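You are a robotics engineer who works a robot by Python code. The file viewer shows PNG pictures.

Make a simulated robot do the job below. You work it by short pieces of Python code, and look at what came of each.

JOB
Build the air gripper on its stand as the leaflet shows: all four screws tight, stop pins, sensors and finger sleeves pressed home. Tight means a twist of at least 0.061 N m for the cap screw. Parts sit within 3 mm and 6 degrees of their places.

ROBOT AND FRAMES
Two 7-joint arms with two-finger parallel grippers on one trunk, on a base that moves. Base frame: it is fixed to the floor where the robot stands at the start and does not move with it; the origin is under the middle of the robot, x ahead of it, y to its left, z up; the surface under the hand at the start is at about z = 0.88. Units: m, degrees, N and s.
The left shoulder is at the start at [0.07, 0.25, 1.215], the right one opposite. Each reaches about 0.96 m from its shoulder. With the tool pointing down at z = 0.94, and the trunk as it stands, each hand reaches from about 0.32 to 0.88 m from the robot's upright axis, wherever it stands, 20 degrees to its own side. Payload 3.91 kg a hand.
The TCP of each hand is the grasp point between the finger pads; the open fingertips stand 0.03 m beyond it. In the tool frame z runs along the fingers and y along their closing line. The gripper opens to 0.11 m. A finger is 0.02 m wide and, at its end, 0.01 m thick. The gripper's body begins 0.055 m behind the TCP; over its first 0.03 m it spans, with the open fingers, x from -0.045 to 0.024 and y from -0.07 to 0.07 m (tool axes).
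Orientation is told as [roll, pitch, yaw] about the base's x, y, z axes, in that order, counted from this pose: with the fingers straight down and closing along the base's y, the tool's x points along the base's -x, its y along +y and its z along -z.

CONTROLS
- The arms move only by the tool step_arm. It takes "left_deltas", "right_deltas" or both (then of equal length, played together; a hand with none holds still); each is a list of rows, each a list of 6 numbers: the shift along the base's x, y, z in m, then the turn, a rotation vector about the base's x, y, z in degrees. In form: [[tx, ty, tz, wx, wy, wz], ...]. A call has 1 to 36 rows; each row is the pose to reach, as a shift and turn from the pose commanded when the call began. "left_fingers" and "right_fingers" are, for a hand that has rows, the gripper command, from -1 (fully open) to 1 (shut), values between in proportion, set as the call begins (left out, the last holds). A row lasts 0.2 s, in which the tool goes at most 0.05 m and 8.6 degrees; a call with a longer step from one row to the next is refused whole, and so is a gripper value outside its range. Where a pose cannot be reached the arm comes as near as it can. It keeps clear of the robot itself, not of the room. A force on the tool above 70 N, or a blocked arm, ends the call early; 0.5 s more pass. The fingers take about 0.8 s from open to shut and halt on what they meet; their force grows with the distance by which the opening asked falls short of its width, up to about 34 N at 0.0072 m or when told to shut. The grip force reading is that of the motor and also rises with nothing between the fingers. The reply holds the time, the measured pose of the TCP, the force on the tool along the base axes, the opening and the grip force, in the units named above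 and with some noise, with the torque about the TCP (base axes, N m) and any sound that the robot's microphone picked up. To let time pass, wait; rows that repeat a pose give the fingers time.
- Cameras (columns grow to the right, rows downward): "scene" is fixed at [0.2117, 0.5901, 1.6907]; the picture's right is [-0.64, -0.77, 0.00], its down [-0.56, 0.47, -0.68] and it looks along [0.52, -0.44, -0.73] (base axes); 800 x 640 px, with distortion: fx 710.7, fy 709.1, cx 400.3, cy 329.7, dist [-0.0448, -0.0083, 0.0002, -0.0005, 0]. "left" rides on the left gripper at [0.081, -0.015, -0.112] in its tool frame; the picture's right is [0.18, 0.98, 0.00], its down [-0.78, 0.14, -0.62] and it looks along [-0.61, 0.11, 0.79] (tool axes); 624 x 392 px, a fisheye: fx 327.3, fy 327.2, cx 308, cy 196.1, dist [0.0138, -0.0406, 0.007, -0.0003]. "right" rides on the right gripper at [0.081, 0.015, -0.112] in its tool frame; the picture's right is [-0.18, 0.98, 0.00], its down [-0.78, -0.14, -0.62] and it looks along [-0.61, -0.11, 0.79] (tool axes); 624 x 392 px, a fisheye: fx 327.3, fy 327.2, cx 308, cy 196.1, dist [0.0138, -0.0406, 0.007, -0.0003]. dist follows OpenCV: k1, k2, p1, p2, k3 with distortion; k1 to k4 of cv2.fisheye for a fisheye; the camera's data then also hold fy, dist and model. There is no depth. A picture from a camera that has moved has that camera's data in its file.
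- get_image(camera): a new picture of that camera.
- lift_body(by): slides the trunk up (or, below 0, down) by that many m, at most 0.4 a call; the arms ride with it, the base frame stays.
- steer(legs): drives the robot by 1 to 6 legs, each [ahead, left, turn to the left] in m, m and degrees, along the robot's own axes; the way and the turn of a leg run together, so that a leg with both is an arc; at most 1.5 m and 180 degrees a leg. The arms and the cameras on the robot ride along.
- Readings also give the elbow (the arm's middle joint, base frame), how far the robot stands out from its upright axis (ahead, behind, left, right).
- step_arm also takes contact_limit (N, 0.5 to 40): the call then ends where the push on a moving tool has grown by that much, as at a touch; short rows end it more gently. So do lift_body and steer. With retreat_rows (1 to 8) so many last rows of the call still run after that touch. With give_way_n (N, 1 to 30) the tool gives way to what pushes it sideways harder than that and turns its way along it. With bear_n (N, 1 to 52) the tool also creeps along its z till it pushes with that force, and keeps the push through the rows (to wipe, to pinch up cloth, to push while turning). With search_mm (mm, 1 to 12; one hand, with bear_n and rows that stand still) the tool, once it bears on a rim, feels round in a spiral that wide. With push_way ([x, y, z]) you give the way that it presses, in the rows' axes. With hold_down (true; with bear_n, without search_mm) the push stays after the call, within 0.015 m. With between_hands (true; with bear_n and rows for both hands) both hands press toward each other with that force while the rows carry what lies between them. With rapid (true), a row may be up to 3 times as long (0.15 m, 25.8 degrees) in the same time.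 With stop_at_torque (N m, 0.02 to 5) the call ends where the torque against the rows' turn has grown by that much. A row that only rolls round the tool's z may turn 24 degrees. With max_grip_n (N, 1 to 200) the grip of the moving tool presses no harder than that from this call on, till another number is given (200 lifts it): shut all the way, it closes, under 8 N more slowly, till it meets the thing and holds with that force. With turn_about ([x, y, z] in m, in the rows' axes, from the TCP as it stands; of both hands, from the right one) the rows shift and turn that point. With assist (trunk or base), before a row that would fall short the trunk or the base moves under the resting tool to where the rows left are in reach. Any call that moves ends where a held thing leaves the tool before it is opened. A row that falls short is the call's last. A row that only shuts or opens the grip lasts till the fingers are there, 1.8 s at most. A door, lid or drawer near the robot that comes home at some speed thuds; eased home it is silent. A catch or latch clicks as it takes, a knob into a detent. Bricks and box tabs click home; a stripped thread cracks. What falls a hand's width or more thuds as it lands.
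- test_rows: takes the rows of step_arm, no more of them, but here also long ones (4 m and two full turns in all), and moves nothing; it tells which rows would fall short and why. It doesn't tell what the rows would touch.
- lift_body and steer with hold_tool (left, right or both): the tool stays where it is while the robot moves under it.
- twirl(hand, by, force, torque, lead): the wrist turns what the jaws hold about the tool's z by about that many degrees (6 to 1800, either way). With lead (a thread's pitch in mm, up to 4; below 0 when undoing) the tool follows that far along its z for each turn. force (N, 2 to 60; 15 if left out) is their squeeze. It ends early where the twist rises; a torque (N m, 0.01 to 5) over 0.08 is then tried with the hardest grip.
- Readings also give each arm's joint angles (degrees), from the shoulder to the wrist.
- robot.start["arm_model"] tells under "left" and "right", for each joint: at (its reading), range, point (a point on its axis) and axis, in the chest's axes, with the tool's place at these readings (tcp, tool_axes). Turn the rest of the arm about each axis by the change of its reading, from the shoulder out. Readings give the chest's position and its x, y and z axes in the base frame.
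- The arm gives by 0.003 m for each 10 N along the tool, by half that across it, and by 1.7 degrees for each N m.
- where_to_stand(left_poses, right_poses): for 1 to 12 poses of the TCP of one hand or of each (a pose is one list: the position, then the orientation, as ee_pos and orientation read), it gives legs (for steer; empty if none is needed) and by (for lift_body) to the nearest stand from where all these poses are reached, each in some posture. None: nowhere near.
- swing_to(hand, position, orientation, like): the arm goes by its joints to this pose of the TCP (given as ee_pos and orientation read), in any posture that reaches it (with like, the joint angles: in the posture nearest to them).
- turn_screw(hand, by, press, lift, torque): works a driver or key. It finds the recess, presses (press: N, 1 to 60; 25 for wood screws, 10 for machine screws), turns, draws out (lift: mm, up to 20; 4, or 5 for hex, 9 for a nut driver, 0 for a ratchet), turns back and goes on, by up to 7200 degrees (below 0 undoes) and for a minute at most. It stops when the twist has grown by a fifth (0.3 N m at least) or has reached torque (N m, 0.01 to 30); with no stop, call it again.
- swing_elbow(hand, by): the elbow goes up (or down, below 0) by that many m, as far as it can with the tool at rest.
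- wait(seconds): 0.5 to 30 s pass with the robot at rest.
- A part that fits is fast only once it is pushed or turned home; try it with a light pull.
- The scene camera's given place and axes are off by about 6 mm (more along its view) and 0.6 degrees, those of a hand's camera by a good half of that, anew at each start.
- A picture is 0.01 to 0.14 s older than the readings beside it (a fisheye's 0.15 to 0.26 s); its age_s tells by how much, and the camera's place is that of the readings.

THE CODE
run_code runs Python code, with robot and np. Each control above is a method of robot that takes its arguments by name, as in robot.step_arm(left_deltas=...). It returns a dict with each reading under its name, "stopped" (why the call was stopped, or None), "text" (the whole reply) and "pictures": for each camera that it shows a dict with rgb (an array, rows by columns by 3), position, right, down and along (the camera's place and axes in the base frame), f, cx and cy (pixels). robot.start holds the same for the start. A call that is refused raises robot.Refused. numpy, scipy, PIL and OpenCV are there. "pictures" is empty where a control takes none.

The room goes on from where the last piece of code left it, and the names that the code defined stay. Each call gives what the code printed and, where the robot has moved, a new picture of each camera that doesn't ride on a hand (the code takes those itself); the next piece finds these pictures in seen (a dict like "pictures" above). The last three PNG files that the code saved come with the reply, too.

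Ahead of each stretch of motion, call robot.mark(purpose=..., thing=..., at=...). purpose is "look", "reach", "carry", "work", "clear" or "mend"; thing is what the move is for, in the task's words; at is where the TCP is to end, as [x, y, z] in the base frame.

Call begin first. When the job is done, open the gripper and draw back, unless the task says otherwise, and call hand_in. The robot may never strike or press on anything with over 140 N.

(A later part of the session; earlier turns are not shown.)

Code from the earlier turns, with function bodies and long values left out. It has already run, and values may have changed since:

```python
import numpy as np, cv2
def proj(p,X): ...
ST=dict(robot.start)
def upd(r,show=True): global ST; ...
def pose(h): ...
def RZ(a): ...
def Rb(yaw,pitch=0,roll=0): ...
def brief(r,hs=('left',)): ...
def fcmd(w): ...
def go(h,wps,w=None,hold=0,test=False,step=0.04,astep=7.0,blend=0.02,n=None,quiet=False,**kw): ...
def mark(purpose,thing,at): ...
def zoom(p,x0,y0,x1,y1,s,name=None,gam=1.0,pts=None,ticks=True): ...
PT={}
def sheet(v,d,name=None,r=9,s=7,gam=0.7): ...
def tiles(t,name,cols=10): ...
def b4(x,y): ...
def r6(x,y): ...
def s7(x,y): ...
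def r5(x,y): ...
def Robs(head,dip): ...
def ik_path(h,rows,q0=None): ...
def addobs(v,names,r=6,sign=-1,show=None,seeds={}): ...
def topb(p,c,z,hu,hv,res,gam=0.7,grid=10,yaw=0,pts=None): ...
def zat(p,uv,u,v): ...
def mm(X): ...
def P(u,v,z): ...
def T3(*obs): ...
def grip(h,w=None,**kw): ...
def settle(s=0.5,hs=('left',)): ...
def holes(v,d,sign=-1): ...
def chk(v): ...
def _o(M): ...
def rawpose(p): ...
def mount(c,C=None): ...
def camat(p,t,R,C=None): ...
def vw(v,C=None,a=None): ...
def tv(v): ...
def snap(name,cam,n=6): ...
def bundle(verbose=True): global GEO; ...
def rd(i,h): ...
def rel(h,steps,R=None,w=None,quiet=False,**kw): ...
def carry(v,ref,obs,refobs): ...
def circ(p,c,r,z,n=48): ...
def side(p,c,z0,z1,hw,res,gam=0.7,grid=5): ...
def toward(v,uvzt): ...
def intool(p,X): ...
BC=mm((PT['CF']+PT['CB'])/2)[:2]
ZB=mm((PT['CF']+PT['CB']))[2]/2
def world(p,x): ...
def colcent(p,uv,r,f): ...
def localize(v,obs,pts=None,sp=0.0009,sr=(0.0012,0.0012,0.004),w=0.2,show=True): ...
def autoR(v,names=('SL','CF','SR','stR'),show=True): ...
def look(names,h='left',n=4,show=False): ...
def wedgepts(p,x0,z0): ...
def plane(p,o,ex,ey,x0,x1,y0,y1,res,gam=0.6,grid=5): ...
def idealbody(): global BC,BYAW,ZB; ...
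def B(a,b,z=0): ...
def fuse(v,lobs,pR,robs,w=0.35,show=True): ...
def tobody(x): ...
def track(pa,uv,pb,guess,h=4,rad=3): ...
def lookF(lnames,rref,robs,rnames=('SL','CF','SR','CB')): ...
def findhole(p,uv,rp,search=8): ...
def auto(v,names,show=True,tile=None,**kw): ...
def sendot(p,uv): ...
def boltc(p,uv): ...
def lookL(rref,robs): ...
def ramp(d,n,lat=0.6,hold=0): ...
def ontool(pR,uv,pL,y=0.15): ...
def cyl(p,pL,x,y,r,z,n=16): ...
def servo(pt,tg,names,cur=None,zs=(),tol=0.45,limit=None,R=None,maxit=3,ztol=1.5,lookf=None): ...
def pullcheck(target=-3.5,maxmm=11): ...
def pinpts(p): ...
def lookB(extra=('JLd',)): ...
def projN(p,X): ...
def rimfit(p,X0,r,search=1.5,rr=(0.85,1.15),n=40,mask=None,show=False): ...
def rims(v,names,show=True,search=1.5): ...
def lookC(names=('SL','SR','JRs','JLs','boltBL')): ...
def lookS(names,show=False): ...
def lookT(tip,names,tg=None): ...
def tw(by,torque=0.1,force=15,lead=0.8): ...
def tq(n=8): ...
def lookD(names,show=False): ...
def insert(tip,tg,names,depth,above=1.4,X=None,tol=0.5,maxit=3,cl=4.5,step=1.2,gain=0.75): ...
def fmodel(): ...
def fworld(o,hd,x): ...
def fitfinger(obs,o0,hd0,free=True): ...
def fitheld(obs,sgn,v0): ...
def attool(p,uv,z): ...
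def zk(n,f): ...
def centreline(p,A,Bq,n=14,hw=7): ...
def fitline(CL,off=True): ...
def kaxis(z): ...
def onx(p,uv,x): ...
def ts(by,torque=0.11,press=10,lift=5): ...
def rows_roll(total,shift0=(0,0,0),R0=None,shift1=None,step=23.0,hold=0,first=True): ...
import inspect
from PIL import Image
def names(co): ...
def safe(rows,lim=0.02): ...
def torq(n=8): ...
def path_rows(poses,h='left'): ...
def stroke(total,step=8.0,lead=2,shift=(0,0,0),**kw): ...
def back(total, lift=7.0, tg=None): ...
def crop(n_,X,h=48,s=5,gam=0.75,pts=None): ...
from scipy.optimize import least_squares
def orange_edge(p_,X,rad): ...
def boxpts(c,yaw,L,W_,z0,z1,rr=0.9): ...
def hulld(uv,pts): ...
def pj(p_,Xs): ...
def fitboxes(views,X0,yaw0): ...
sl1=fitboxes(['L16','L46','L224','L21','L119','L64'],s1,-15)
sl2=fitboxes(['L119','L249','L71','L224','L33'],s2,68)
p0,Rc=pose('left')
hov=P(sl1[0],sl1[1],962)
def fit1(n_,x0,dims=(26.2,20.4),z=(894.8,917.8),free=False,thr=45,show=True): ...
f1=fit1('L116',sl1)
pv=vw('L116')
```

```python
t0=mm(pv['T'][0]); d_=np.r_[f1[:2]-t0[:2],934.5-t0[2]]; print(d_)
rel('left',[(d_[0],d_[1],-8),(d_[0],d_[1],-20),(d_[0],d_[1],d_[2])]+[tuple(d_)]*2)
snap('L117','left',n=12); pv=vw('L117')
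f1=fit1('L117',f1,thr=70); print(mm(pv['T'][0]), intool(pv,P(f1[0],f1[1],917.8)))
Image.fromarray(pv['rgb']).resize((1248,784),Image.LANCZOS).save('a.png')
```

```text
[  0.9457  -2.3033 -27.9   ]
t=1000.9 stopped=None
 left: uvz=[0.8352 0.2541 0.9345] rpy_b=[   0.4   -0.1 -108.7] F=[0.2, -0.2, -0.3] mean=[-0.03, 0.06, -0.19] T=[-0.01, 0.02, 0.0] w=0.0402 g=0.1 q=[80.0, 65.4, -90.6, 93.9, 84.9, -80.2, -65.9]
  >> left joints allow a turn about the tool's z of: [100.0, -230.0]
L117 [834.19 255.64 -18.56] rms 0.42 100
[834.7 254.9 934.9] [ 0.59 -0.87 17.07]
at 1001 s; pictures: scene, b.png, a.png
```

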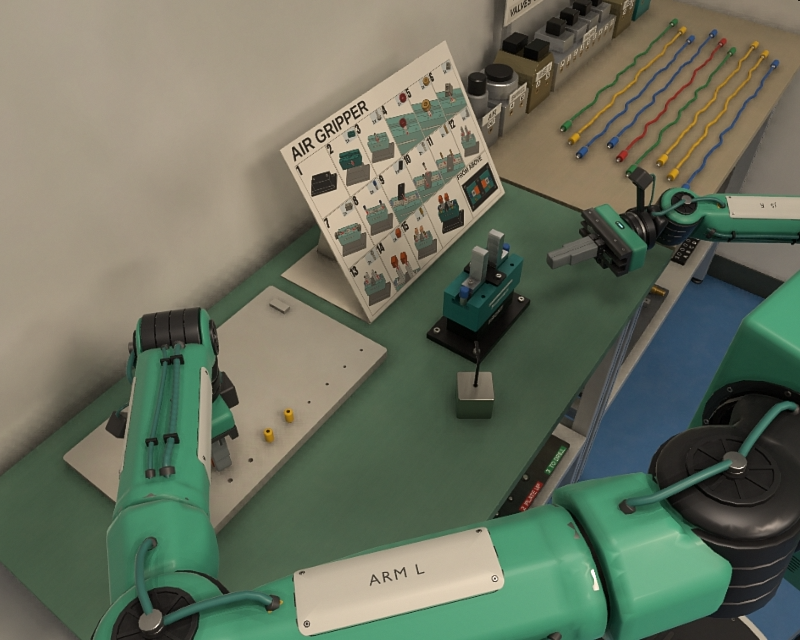

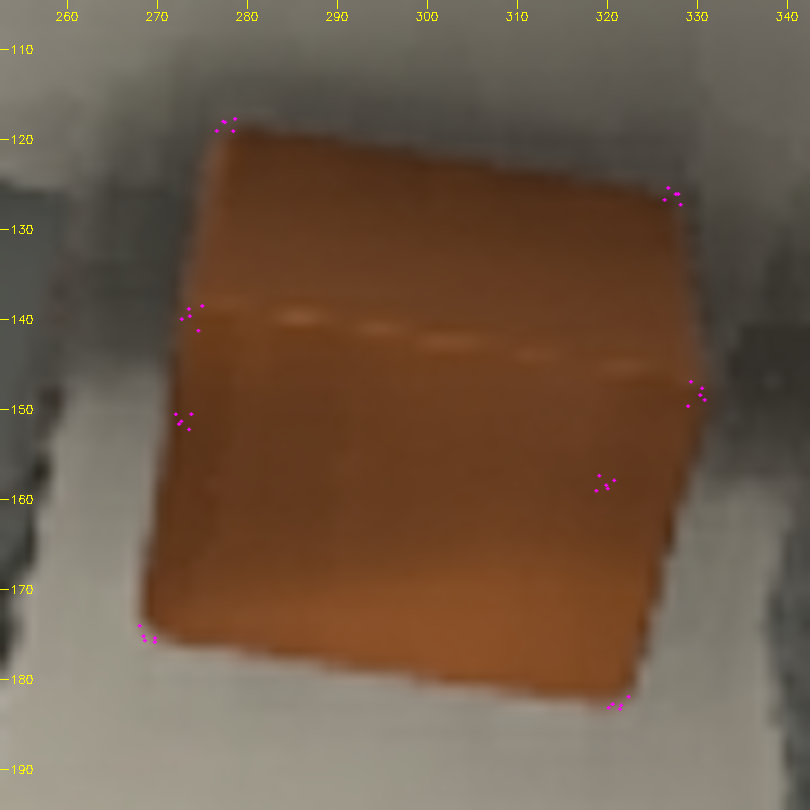

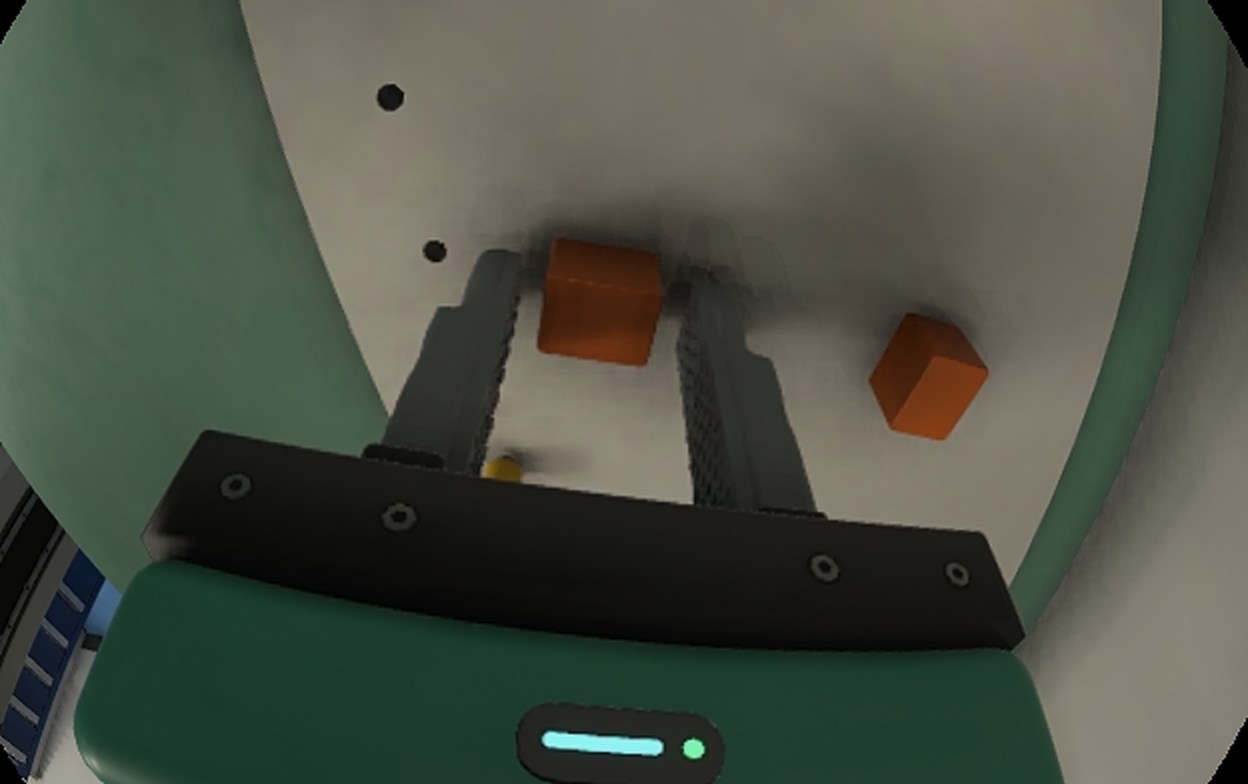

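```python
grip('left')
snap('L118b','left',n=12); pv=vw('L118b')
r=upd(robot.wait(seconds=0.5),show=False); brief(r)
snap('L118b','left',n=12); pv=vw('L118b')
zoom(pv,255,105,345,195,9,'b.png',gam=0.7)
```

```text
t=1001.5 stopped=None
 left: uvz=[0.8354 0.2537 0.9344] rpy_b=[   0.4   -0.1 -108.7] F=[-0.4, 0.1, 0.7] mean=[-0.03, -0.11, 0.07] T=[-0.01, 0.0, -0.03] w=0.0266 g=34.4 q=[80.0, 65.3, -90.5, 93.8, 85.0, -80.2, -65.9]
  >> left joints allow a turn about the tool's z of: [100.0, -230.0]
t=1002.0 stopped=None
 left: uvz=[0.8354 0.2537 0.9344] rpy_b=[   0.4   -0.1 -108.7] F=[0.5, 0.7, 0.0] mean=[-0.08, 0.05, 0.18] T=[0.0, -0.02, -0.02] w=0.0266 g=34.4 q=[80.0, 65.3, -90.5, 93.8, 85.0, -80.2, -65.9]
at 1002 s; pictures: scene, b.png
```

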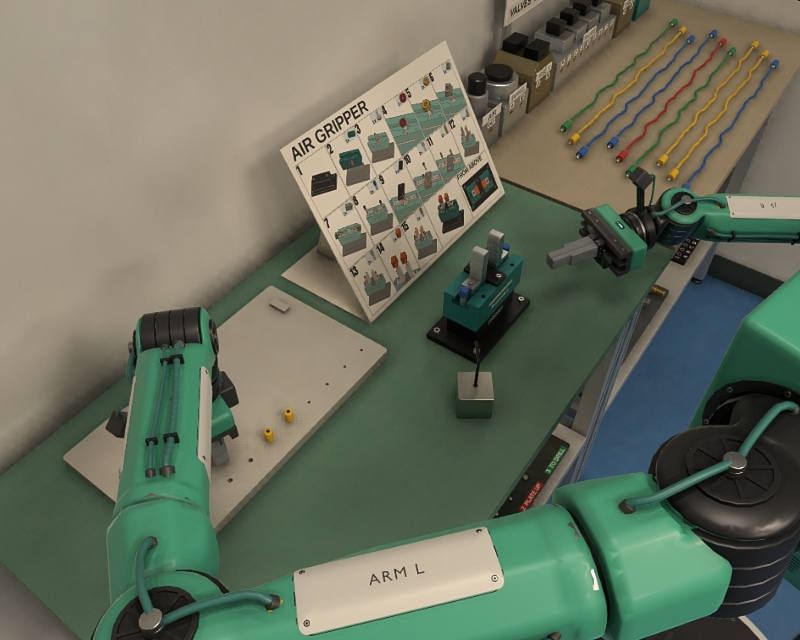

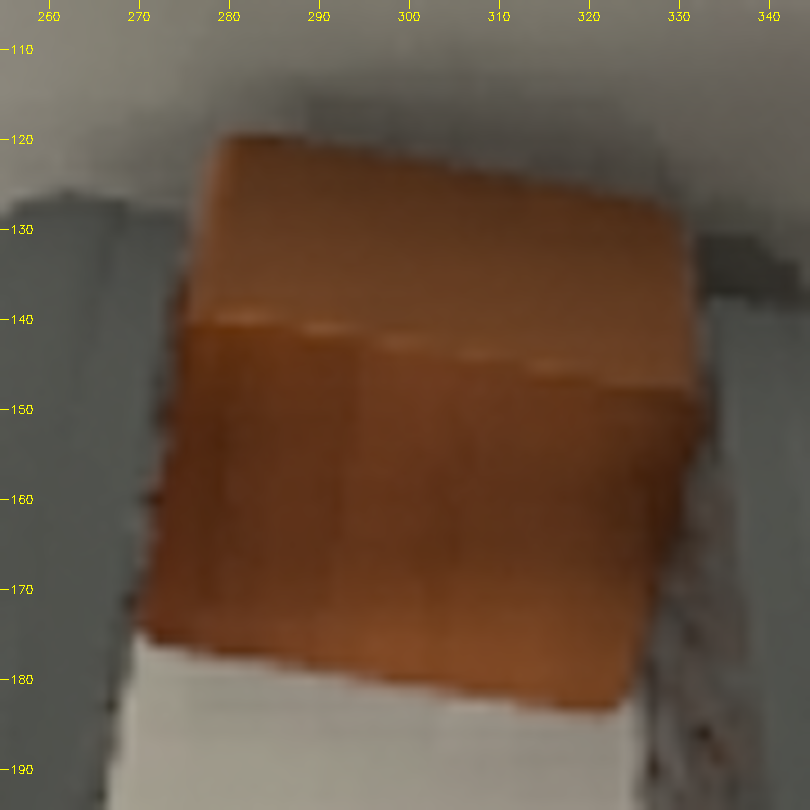

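```python
hov=P(690.5,-196.8,1120)
mark('carry','finger sleeve',P(690.5,-196.8,1064))
go('left',[(P(835,254,965),None),(P(800,170,1050),Rb(-102)),(P(712,-80,1122),Rb(-92)),(hov,Rb(-90.15))],hold=3)
snap('L119b','left',n=16); pv=vw('L119b')
Image.fromarray(pv['rgb']).resize((1248,784),Image.LANCZOS).save('a.png')
zoom(pv,250,20,360,200,6,'b.png',gam=0.7)
```

```text
t=1006.5 stopped=None
 left: uvz=[ 0.6901 -0.1967  1.122 ] rpy_b=[ -0.1   0.2 -90.3] F=[-0.5, 0.5, -0.4] mean=[-0.13, -0.12, -0.07] T=[0.0, 0.03, -0.02] w=0.0266 g=33.8 q=[96.9, 14.6, -84.9, 92.9, 97.0, -96.5, 2.5]
  >> left joints allow a turn about the tool's z of: [170.0, -170.0]
at 1007 s; pictures: scene, a.png, b.png
```

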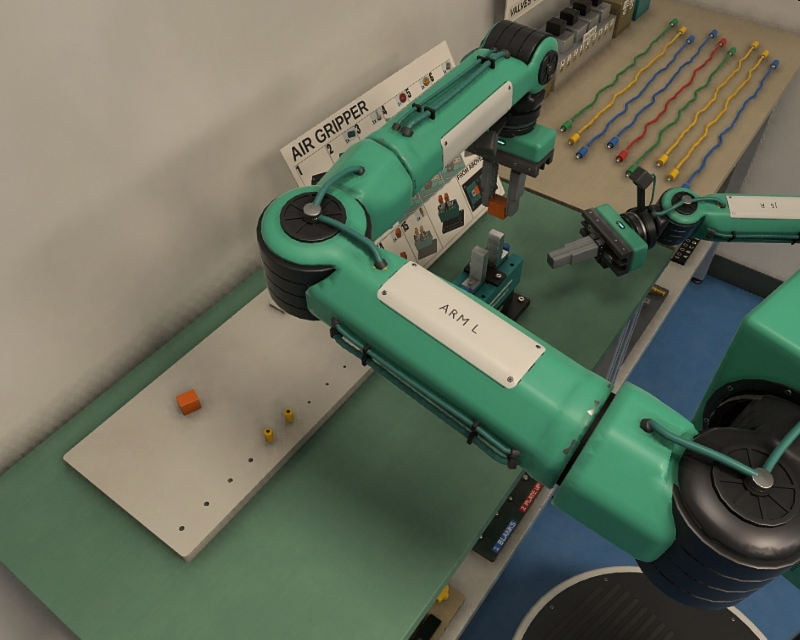

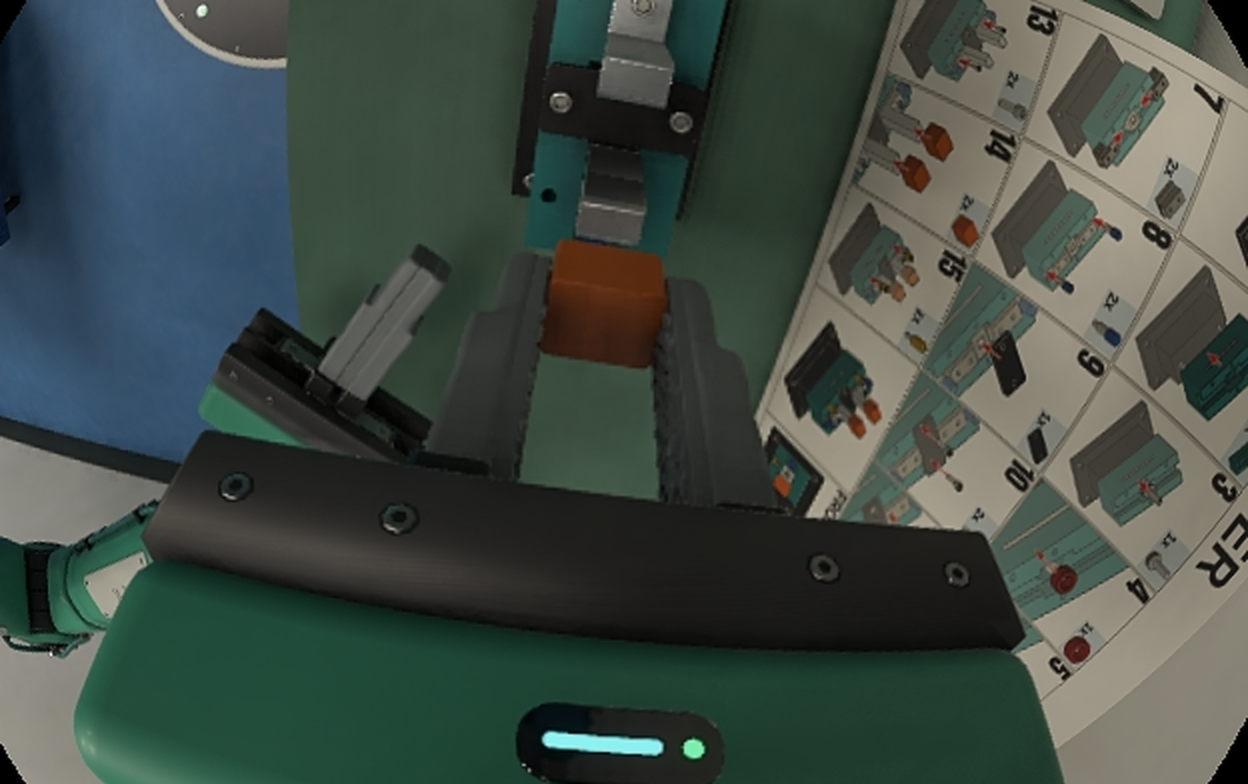

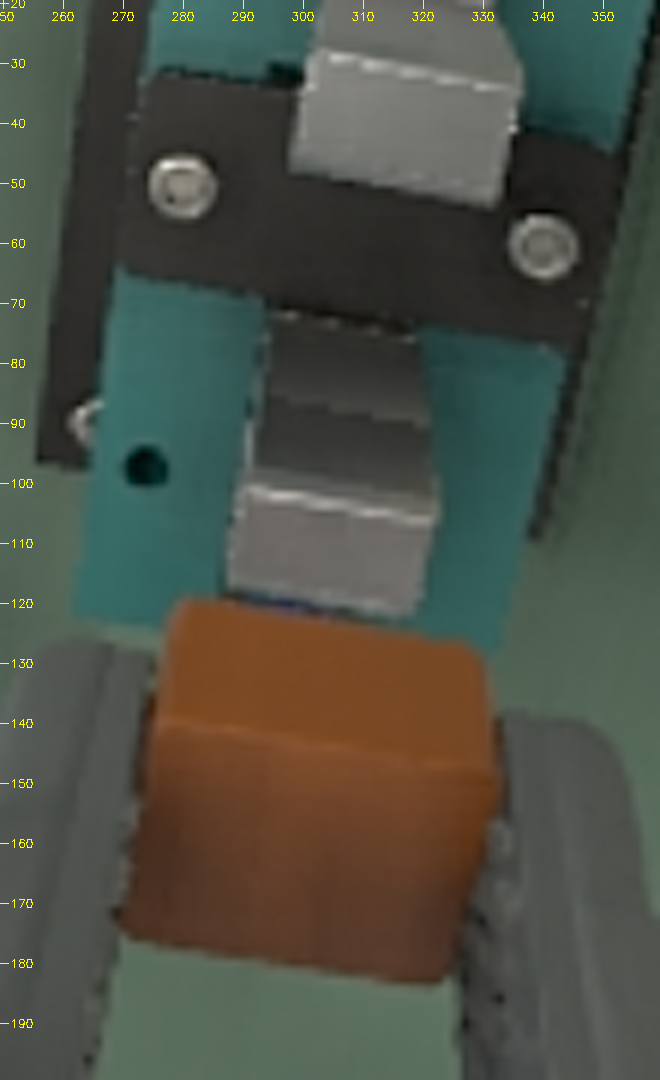

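```python
rims('L119b',('SR','hF','hB'))
def uppts(c,L=19.5,T=13.0,ch=1.5,yaw=0.):
    e1=np.array([np.cos(np.radians(yaw)),np.sin(np.radians(yaw)),0]); e2=np.array([-e1[1],e1[0],0]); o=[]
    for sx in(-1,1):
        for sy in(-1,1):
            o+=[np.array(c)+sx*L/2*e1+sy*(T/2-ch)*e2, np.array(c)+sx*L/2*e1+sy*T/2*e2-[0,0,ch], np.array(c)+sx*L/2*e1+sy*T/2*e2-[0,0,20]]
    return np.array(o)
uR=np.array([690.5,-196.8,1043.7]); uL=np.array([690.5,-151.5,1043.7])
def ov(n_,c,h=28,s=8.5,**k):
    p_=vw(n_); return crop(n_,c,h,s,0.7,pts=list(pj(p_,uppts(c,**k))))
tiles([ov(n_,uR) for n_ in ('L119b','L301','L291','L294','L284','L298')],'a.png',3)
tiles([ov(n_,uL) for n_ in ('L119b','L301','L291','L294','L284','L298')],'b.png',3)
```

```text
L119b adj [-0.2 -1.3  0.9] [-0.02  0.   -0.43] res {'SR': [-0.21, 0.05], 'hF': [0.13, -0.11], 'hB': [0.03, 0.11]} tcp [ 689.9 -197.4 1121.9] rpy [ -0.18   0.24 -90.6 ]
at 1007 s; pictures: a.png, b.png
```

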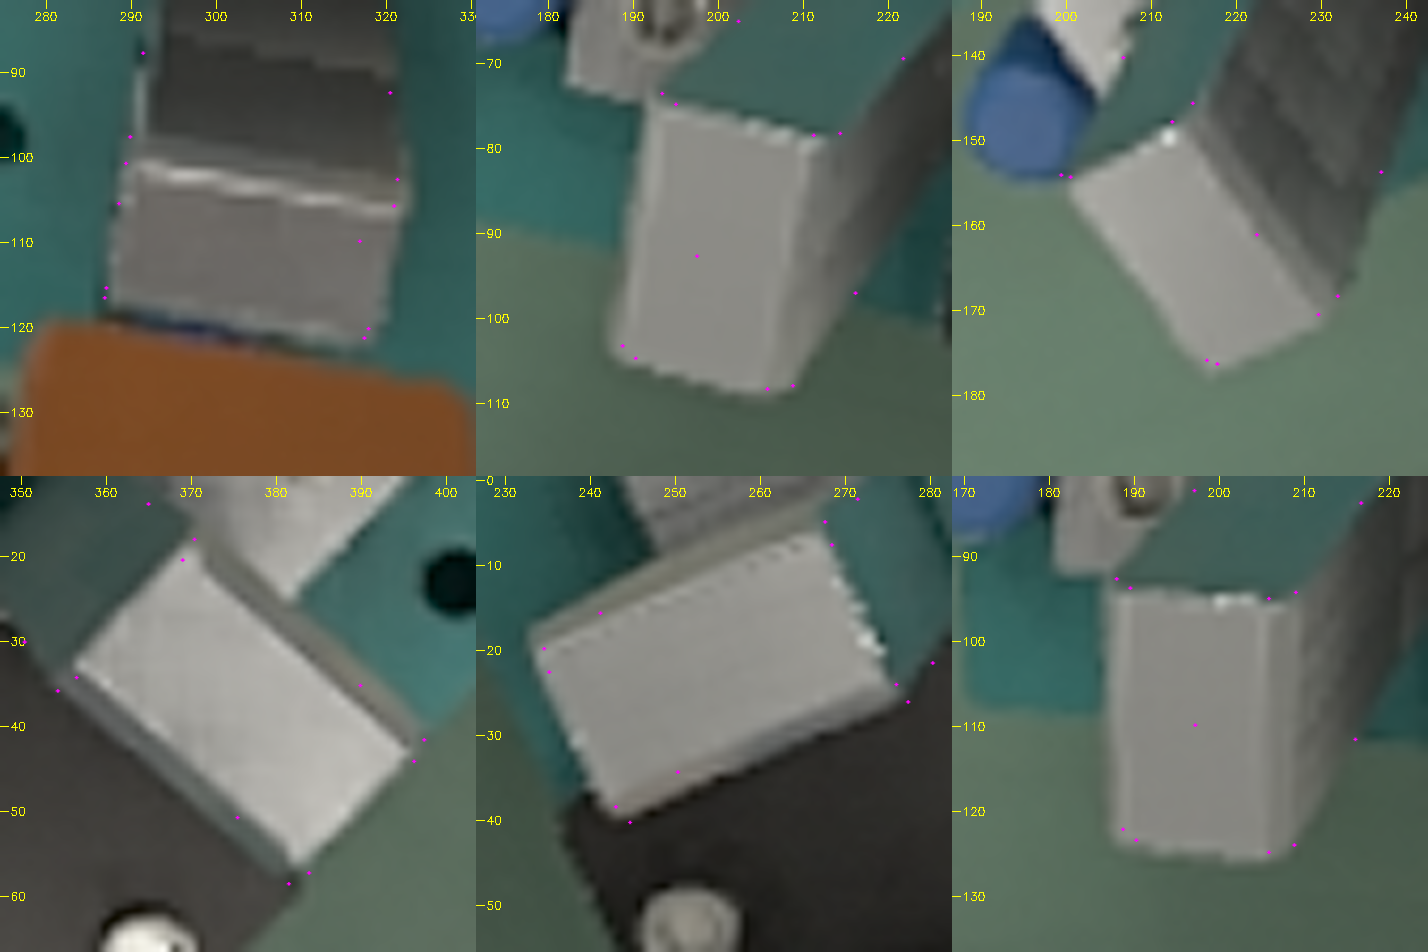

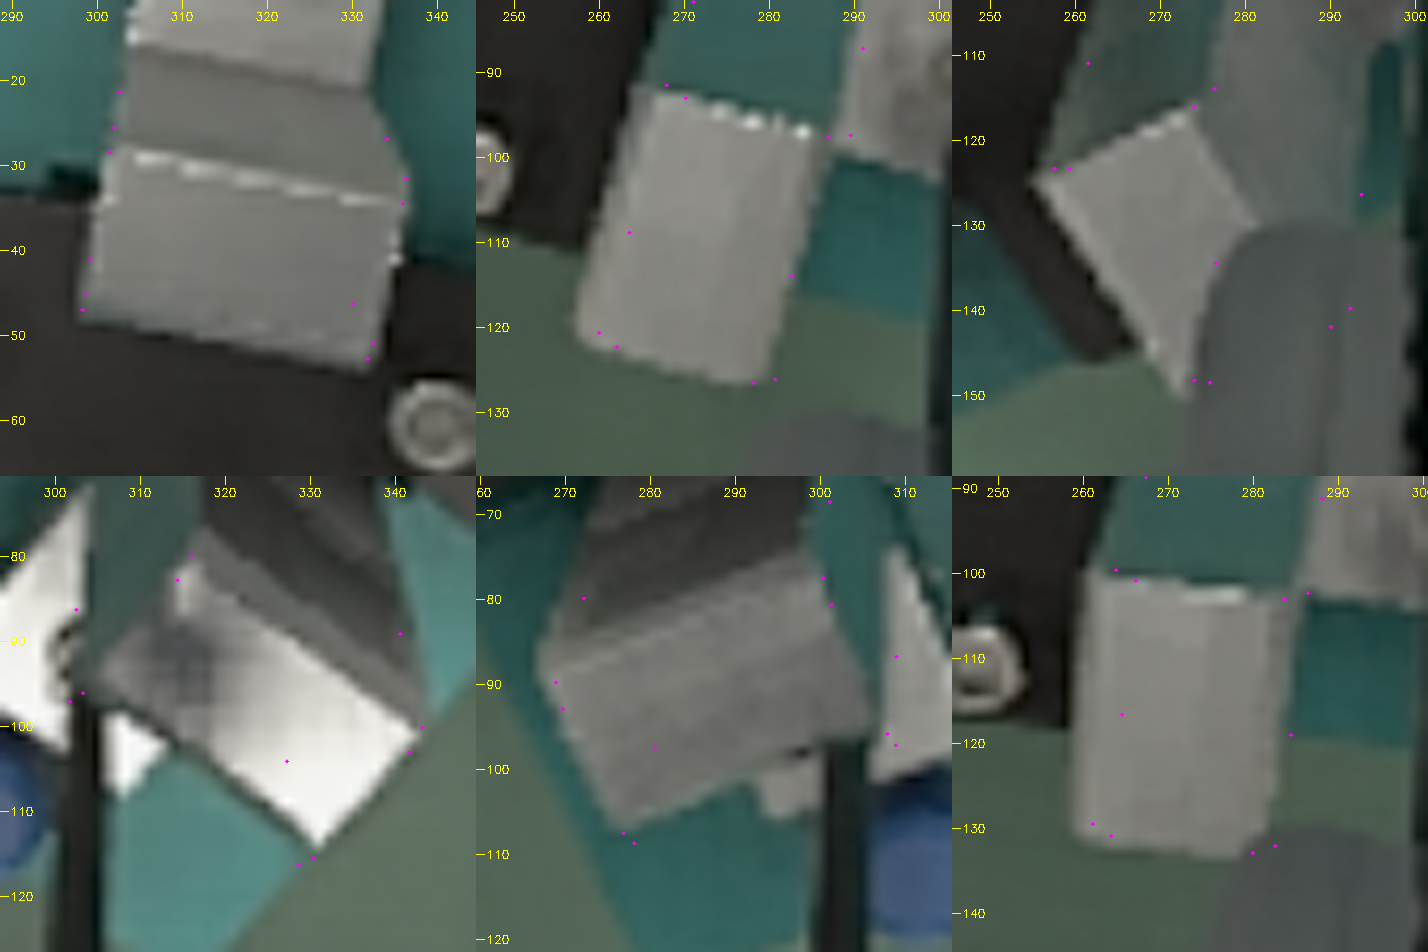

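```python
def fitheld(n_,zb,x0=(0.3,0.1,0.),free=False):
    p_=vw(n_); e=orange_edge(p_,mm(world(p_,np.array([0,0,zb-22.]))),0)
    # keep edges against the background only (not against the grey fingers)
    e=e[(np.abs(e[:,0]-303)<22)|(e[:,1]<127)][:,:2]
    def pts(x):
        L,W_,H,zb_=(26.6,x[3],x[4],zb) if free else (26.6,20.2,23.3,zb)
        q=boxpts(x[:2],90+x[2],L,W_,0,H); q[:,2]=zb_-q[:,2]; return q
    f_=lambda x:np.r_[hulld(np.array([proj(p_,world(p_,q)) for q in pts(x)]),e),(x[1]-0.15)*3]
    s_=least_squares(f_,np.r_[x0,20.2,23.3] if free else np.array(x0),loss='soft_l1',f_scale=0.4)
    print(n_,np.round(s_.x,2),'rms',np.sqrt(np.mean(s_.fun**2)).round(2),len(e))
    zoom(p_,255,105,345,195,9,'b.png',gam=0.7,pts=[proj(p_,world(p_,q)) for q in pts(s_.x)])
    return s_.x
h1=fitheld('L119b',40.1,free=True); h1=fitheld('L119b',39.6); h1=fitheld('L119b',40.1)
```

```text
L119b [-0.73  0.12  0.33 21.93 20.75] rms 0.57 100
L119b [ 0.51 -0.11  0.81] rms 0.6 100
L119b [ 0.2  -0.08  0.75] rms 0.58 100
at 1007 s; pictures: b.png
```

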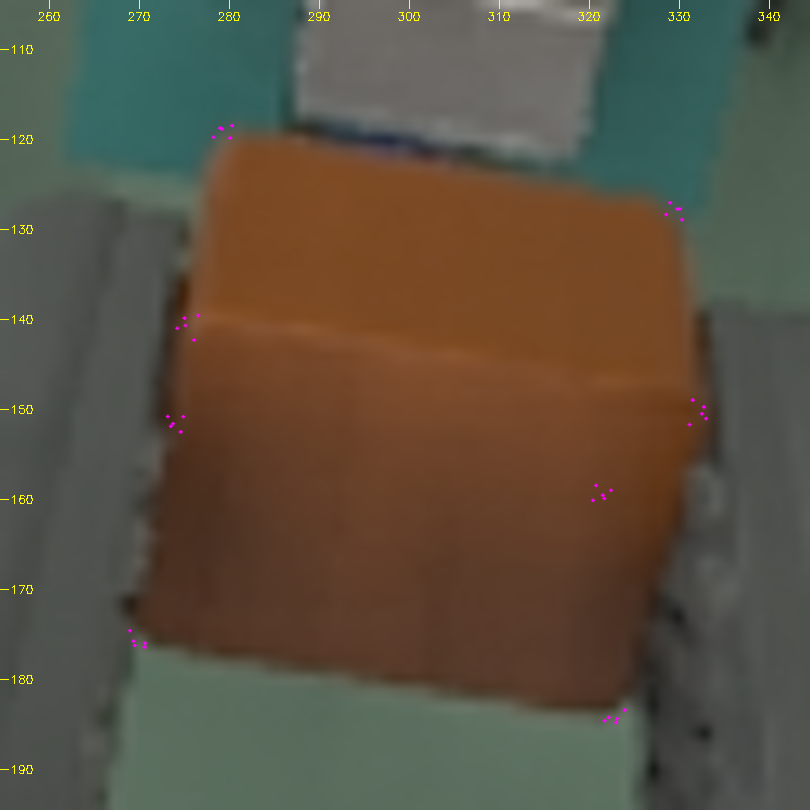

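```python
stip=np.array([0.05,0.1,40.1]); uR=np.array([690.7,-197.4,1043.7])
pv=vw('L119b'); X=mm(world(pv,stip)); d_=uR+[0,0,3.0]-X; print(X,d_)
Rt=RZ(0.4)@pose('left')[1]
rel('left',[(d_[0]*0.8,d_[1]*0.8,z) for z in (-12,-26,d_[2],d_[2],d_[2])],R=Rt)
namesS=('SR','hF','hB')
v,X=lookT(stip,namesS,uR); pv=vw(v)
Image.fromarray(pv['rgb']).resize((1248,784),Image.LANCZOS).save('a.png')
zoom(pv,255,70,355,170,8,'b.png',gam=0.7,pts=list(pj(pv,uppts(uR,L=20,T=13.4))))
```

```text
[ 689.9 -197.2 1081.8] [  0.8  -0.2 -35.1]
t=1007.6 stopped=None
 left: uvz=[ 0.6905 -0.1967  1.0859] rpy_b=[ -0.2   0.3 -89.8] F=[0.6, 0.1, -0.9] mean=[0.25, -0.15, -0.17] T=[-0.01, 0.0, 0.01] w=0.0266 g=34.1 q=[94.2, 14.8, -86.8, 93.8, 94.3, -94.1, 3.2]
  >> left joints allow a turn about the tool's z of: [170.0, -170.0]
L305 adj [0.4 0.1 1.3] [-0.    0.   -0.38] res {'SR': [-0.25, 0.02], 'hF': [0.08, -0.04], 'hB': [0.13, 0.03]} tcp [ 690.8 -196.5 1086.6] rpy [ -0.21   0.28 -90.06]
tip [ 690.8 -196.3 1046.5] to go [-0.1 -1.1 -2.8]
at 1008 s; pictures: scene, a.png, b.png
```

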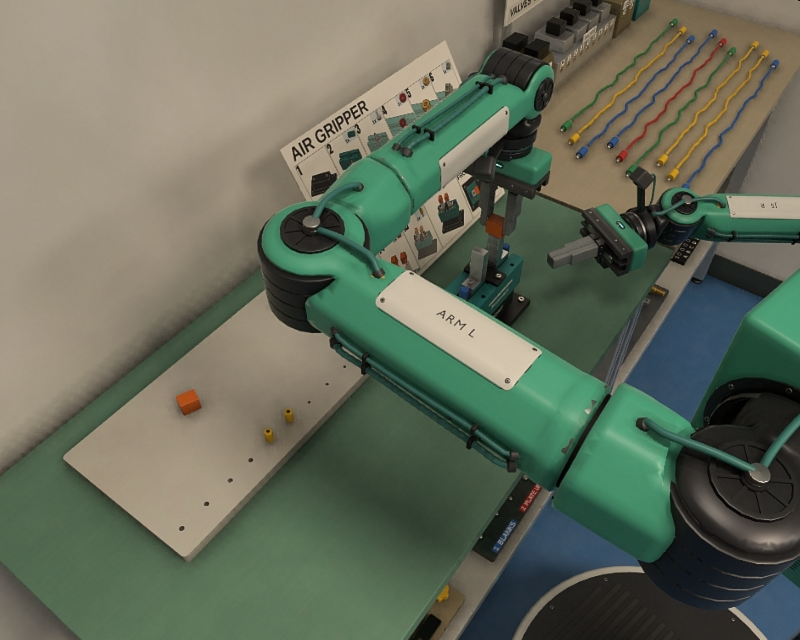

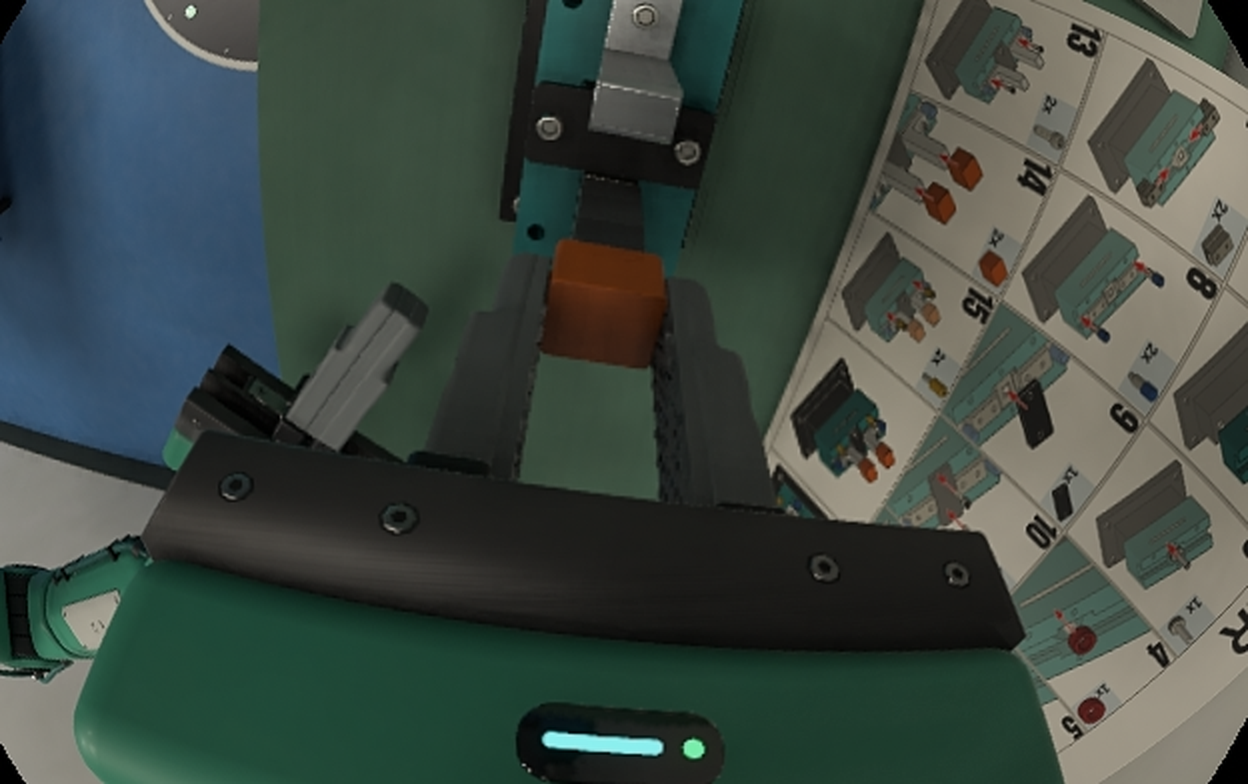

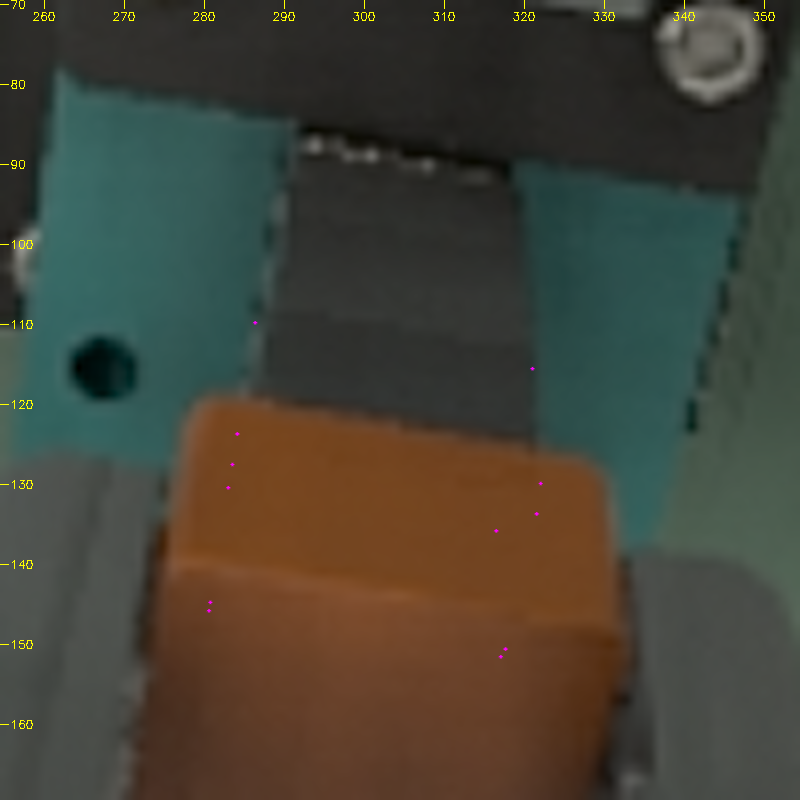

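```python
uR=np.array([690.85,-197.4,1043.7])
rel('left',[(0.05,-1.0,-1.2)]*3)
v,X=lookT(stip,namesS,uR)
d_=np.clip((uR-X)[:2]*0.75,-0.7,0.7); print(d_)
if np.linalg.norm((uR-X)[:2])<0.8:
    r=rel('left',[(d_[0],d_[1],-z) for z in (0.5,1.5,2.7,4,5.5,7.5,10,12.5,15,17,19,21,23)],contact_limit=6)
    v,X=lookT(stip,namesS,uR); pv=vw(v)
    zoom(pv,255,70,355,190,7,'b.png',gam=0.7,pts=list(pj(pv,uppts(uR,L=20,T=13.4))))
    snap('R120','right',n=8); zoom(vw('R120'),260,0,400,110,8,'a.png',gam=0.7)
```

```text
t=1008.3 stopped=None
 left: uvz=[ 0.6911 -0.1972  1.0859] rpy_b=[ -0.2   0.3 -89.8] F=[0.2, -0.1, -0.8] mean=[0.39, -0.66, 0.2] T=[-0.01, 0.02, -0.01] w=0.0266 g=33.8 q=[94.1, 14.7, -86.9, 93.6, 94.2, -94.1, 3.1]
  >> left joints allow a turn about the tool's z of: [170.0, -170.0]
L306 adj [ 0.4 -0.   0.5] [ 0.    0.   -0.31] res {'SR': [-0.22, -0.09], 'hF': [0.06, 0.08], 'hB': [0.12, 0.01]} tcp [ 691.3 -197.  1085.7] rpy [ -0.11   0.35 -90.08]
tip [ 691.3 -196.7 1045.6] to go [-0.45 -0.7  -1.9 ]
[-0.3375 -0.525 ]
at 1008 s; pictures: scene
```

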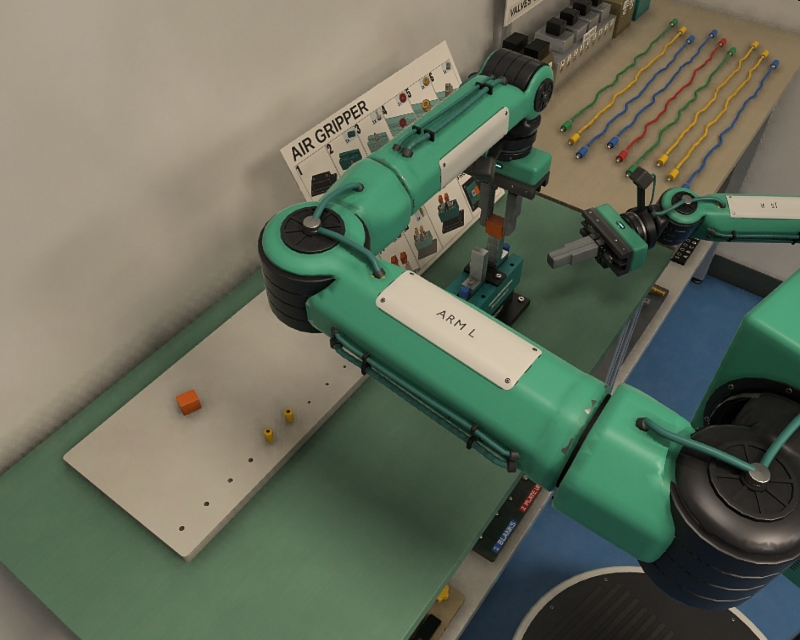

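```python
d_=np.array([-0.45,-0.65])
r=rel('left',[(d_[0],d_[1],-z) for z in (0.3,0.8,1.6,2.7,4,5.5,7.5,10,12.5,15,17,19,21,23)],contact_limit=6)
v,X=lookT(stip,namesS,uR); pv=vw(v)
zoom(pv,255,70,355,190,7,'b.png',gam=0.7,pts=list(pj(pv,uppts(uR,L=20,T=13.4))))
snap('R120','right',n=8); zoom(vw('R120'),260,0,400,110,8,'a.png',gam=0.7)
```

```text
t=1011.8 stopped=stopped in row 14 (left hand): the force on the tool changed by as much as was asked; the commanded pose now lies on the row's line, as far along as the tool got
 left: uvz=[ 0.6909 -0.1997  1.0653] rpy_b=[  0.    0.2 -89.8] F=[-0.4, 0.5, -0.4] mean=None T=[0.0, 0.0, 0.01] w=0.0266 g=33.6 q=[92.4, 14.7, -87.7, 93.9, 92.4, -92.8, 3.3]
  >> left joints allow a turn about the tool's z of: [170.0, -170.0]
  >> heard: snap
  >> stopped in row 14 (left hand): the force on the tool changed by as much as was asked; the commanded pose now lies on the row's line, as far along as the tool got
L307 adj [0.7 1.1 1.2] [-0.01 -0.   -0.12] res {'SR': [-0.09, 0.27], 'hF': [0.09, -0.25], 'hB': [0.0, 0.0]} tcp [ 691.5 -198.1 1066.4] rpy [ -0.13   0.09 -89.84]
tip [ 691.5 -198.  1026.3] to go [-0.65  0.6  17.4 ]
at 1012 s; pictures: scene, b.png, a.png
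```

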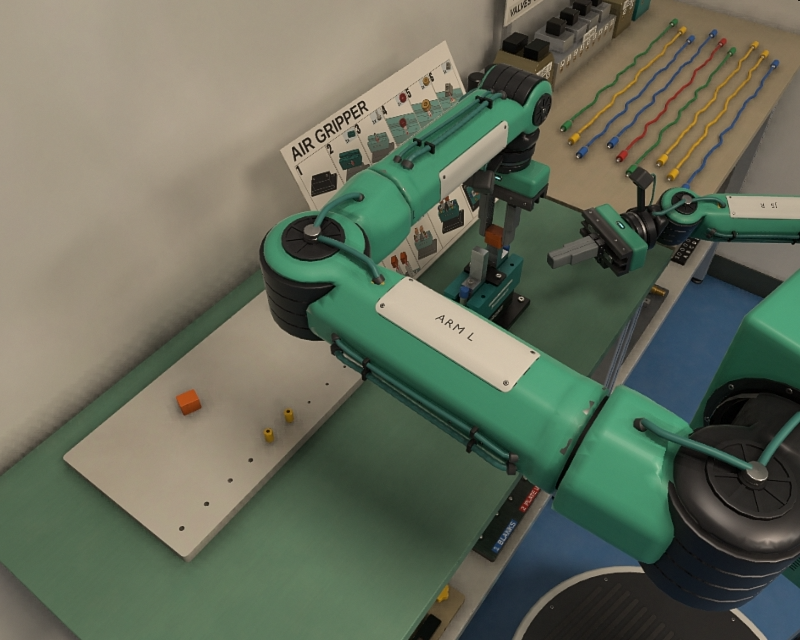

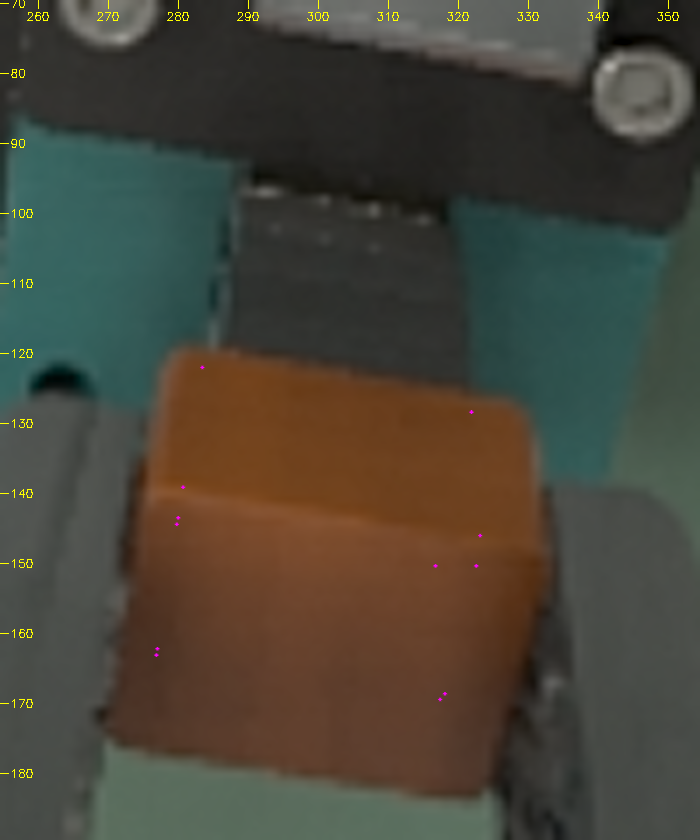

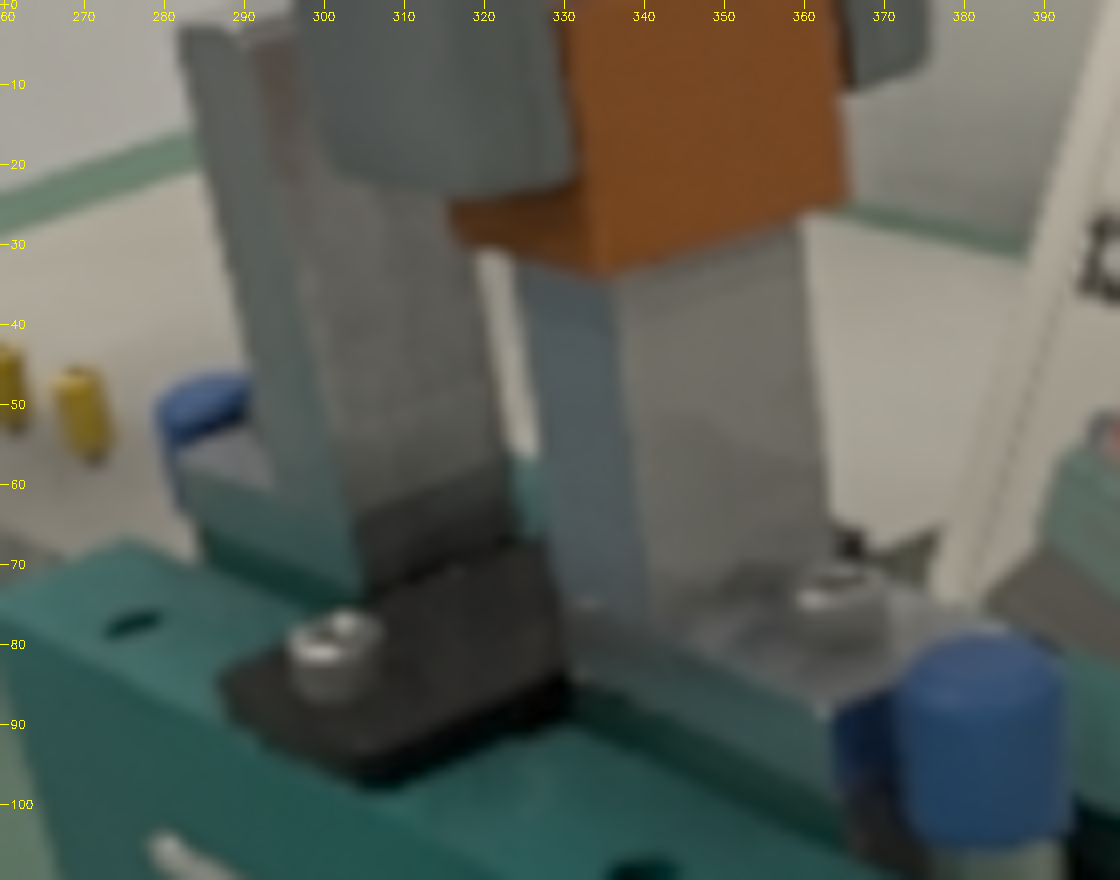

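```python
mark('work','finger sleeve',pose('left')[0])
r=rel('left',[(0,0,0)]*7,bear_n=18)
v,X=lookT(stip,namesS,uR)
snap('R121','right',n=8)
tiles([zoom(vw(n_),300,0,380,60,8,None,gam=0.7) for n_ in ('R120','R121')],'a.png',2)
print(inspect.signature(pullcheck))
```

```text
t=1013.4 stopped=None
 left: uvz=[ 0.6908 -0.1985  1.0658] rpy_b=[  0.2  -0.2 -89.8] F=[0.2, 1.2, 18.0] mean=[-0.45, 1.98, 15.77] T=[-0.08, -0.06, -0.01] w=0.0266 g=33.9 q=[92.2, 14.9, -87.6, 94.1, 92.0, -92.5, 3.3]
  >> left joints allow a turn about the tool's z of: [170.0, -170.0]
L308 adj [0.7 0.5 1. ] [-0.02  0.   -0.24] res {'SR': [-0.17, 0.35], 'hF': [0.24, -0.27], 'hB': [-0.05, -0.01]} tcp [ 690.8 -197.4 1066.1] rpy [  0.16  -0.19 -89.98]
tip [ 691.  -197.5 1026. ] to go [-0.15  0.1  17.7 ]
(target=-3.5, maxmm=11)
at 1013 s; pictures: scene, a.png
```

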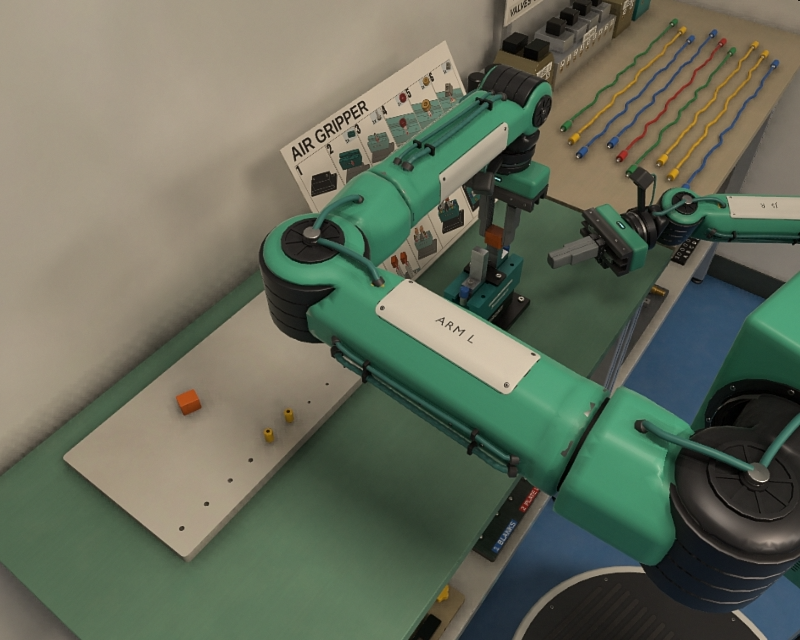

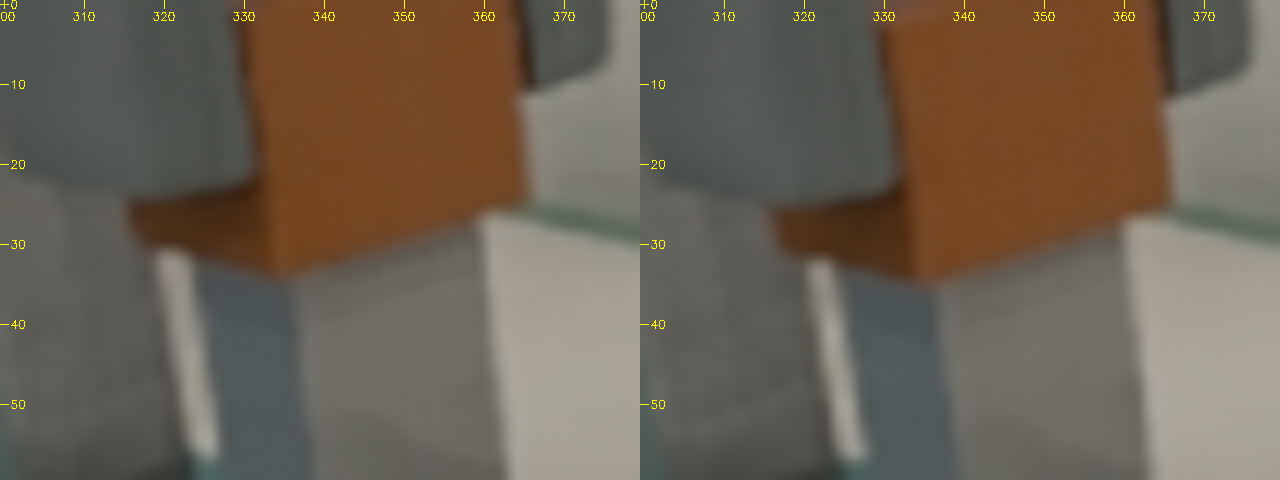

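```python
r=rel('left',[(0,0,3),(0,0,6),(0,0,8.2)]+[(0,0,9.3)]*3)
fz=ST['left_mean force'][2]
if fz>-2.5:
    dz=min((fz+3.5)*0.45,2.5); r=rel('left',[(0,0,dz)]*3)
snap('R122','right',n=8)
tiles([zoom(vw(n_),300,0,380,60,8,None,gam=0.7) for n_ in ('R121','R122')],'a.png',2)
```

```text
t=1014.6 stopped=None
 left: uvz=[ 0.6909 -0.1986  1.066 ] rpy_b=[  0.    0.  -89.8] F=[0.8, -0.7, 0.3] mean=[0.76, -0.18, 0.12] T=[-0.06, -0.08, -0.01] w=0.0266 g=33.6 q=[92.3, 14.8, -87.5, 94.2, 92.2, -92.9, 3.4]
  >> left joints allow a turn about the tool's z of: [170.0, -170.0]
t=1015.3 stopped=None
 left: uvz=[ 0.6912 -0.1984  1.0669] rpy_b=[ -0.1   0.2 -89.8] F=[-0.6, 0.3, -7.5] mean=[-0.55, -0.07, -5.0] T=[-0.05, -0.08, 0.04] w=0.0266 g=33.7 q=[92.3, 14.7, -87.5, 94.1, 92.3, -93.1, 3.4]
  >> left joints allow a turn about the tool's z of: [170.0, -170.0]
at 1015 s; pictures: scene, a.png
```

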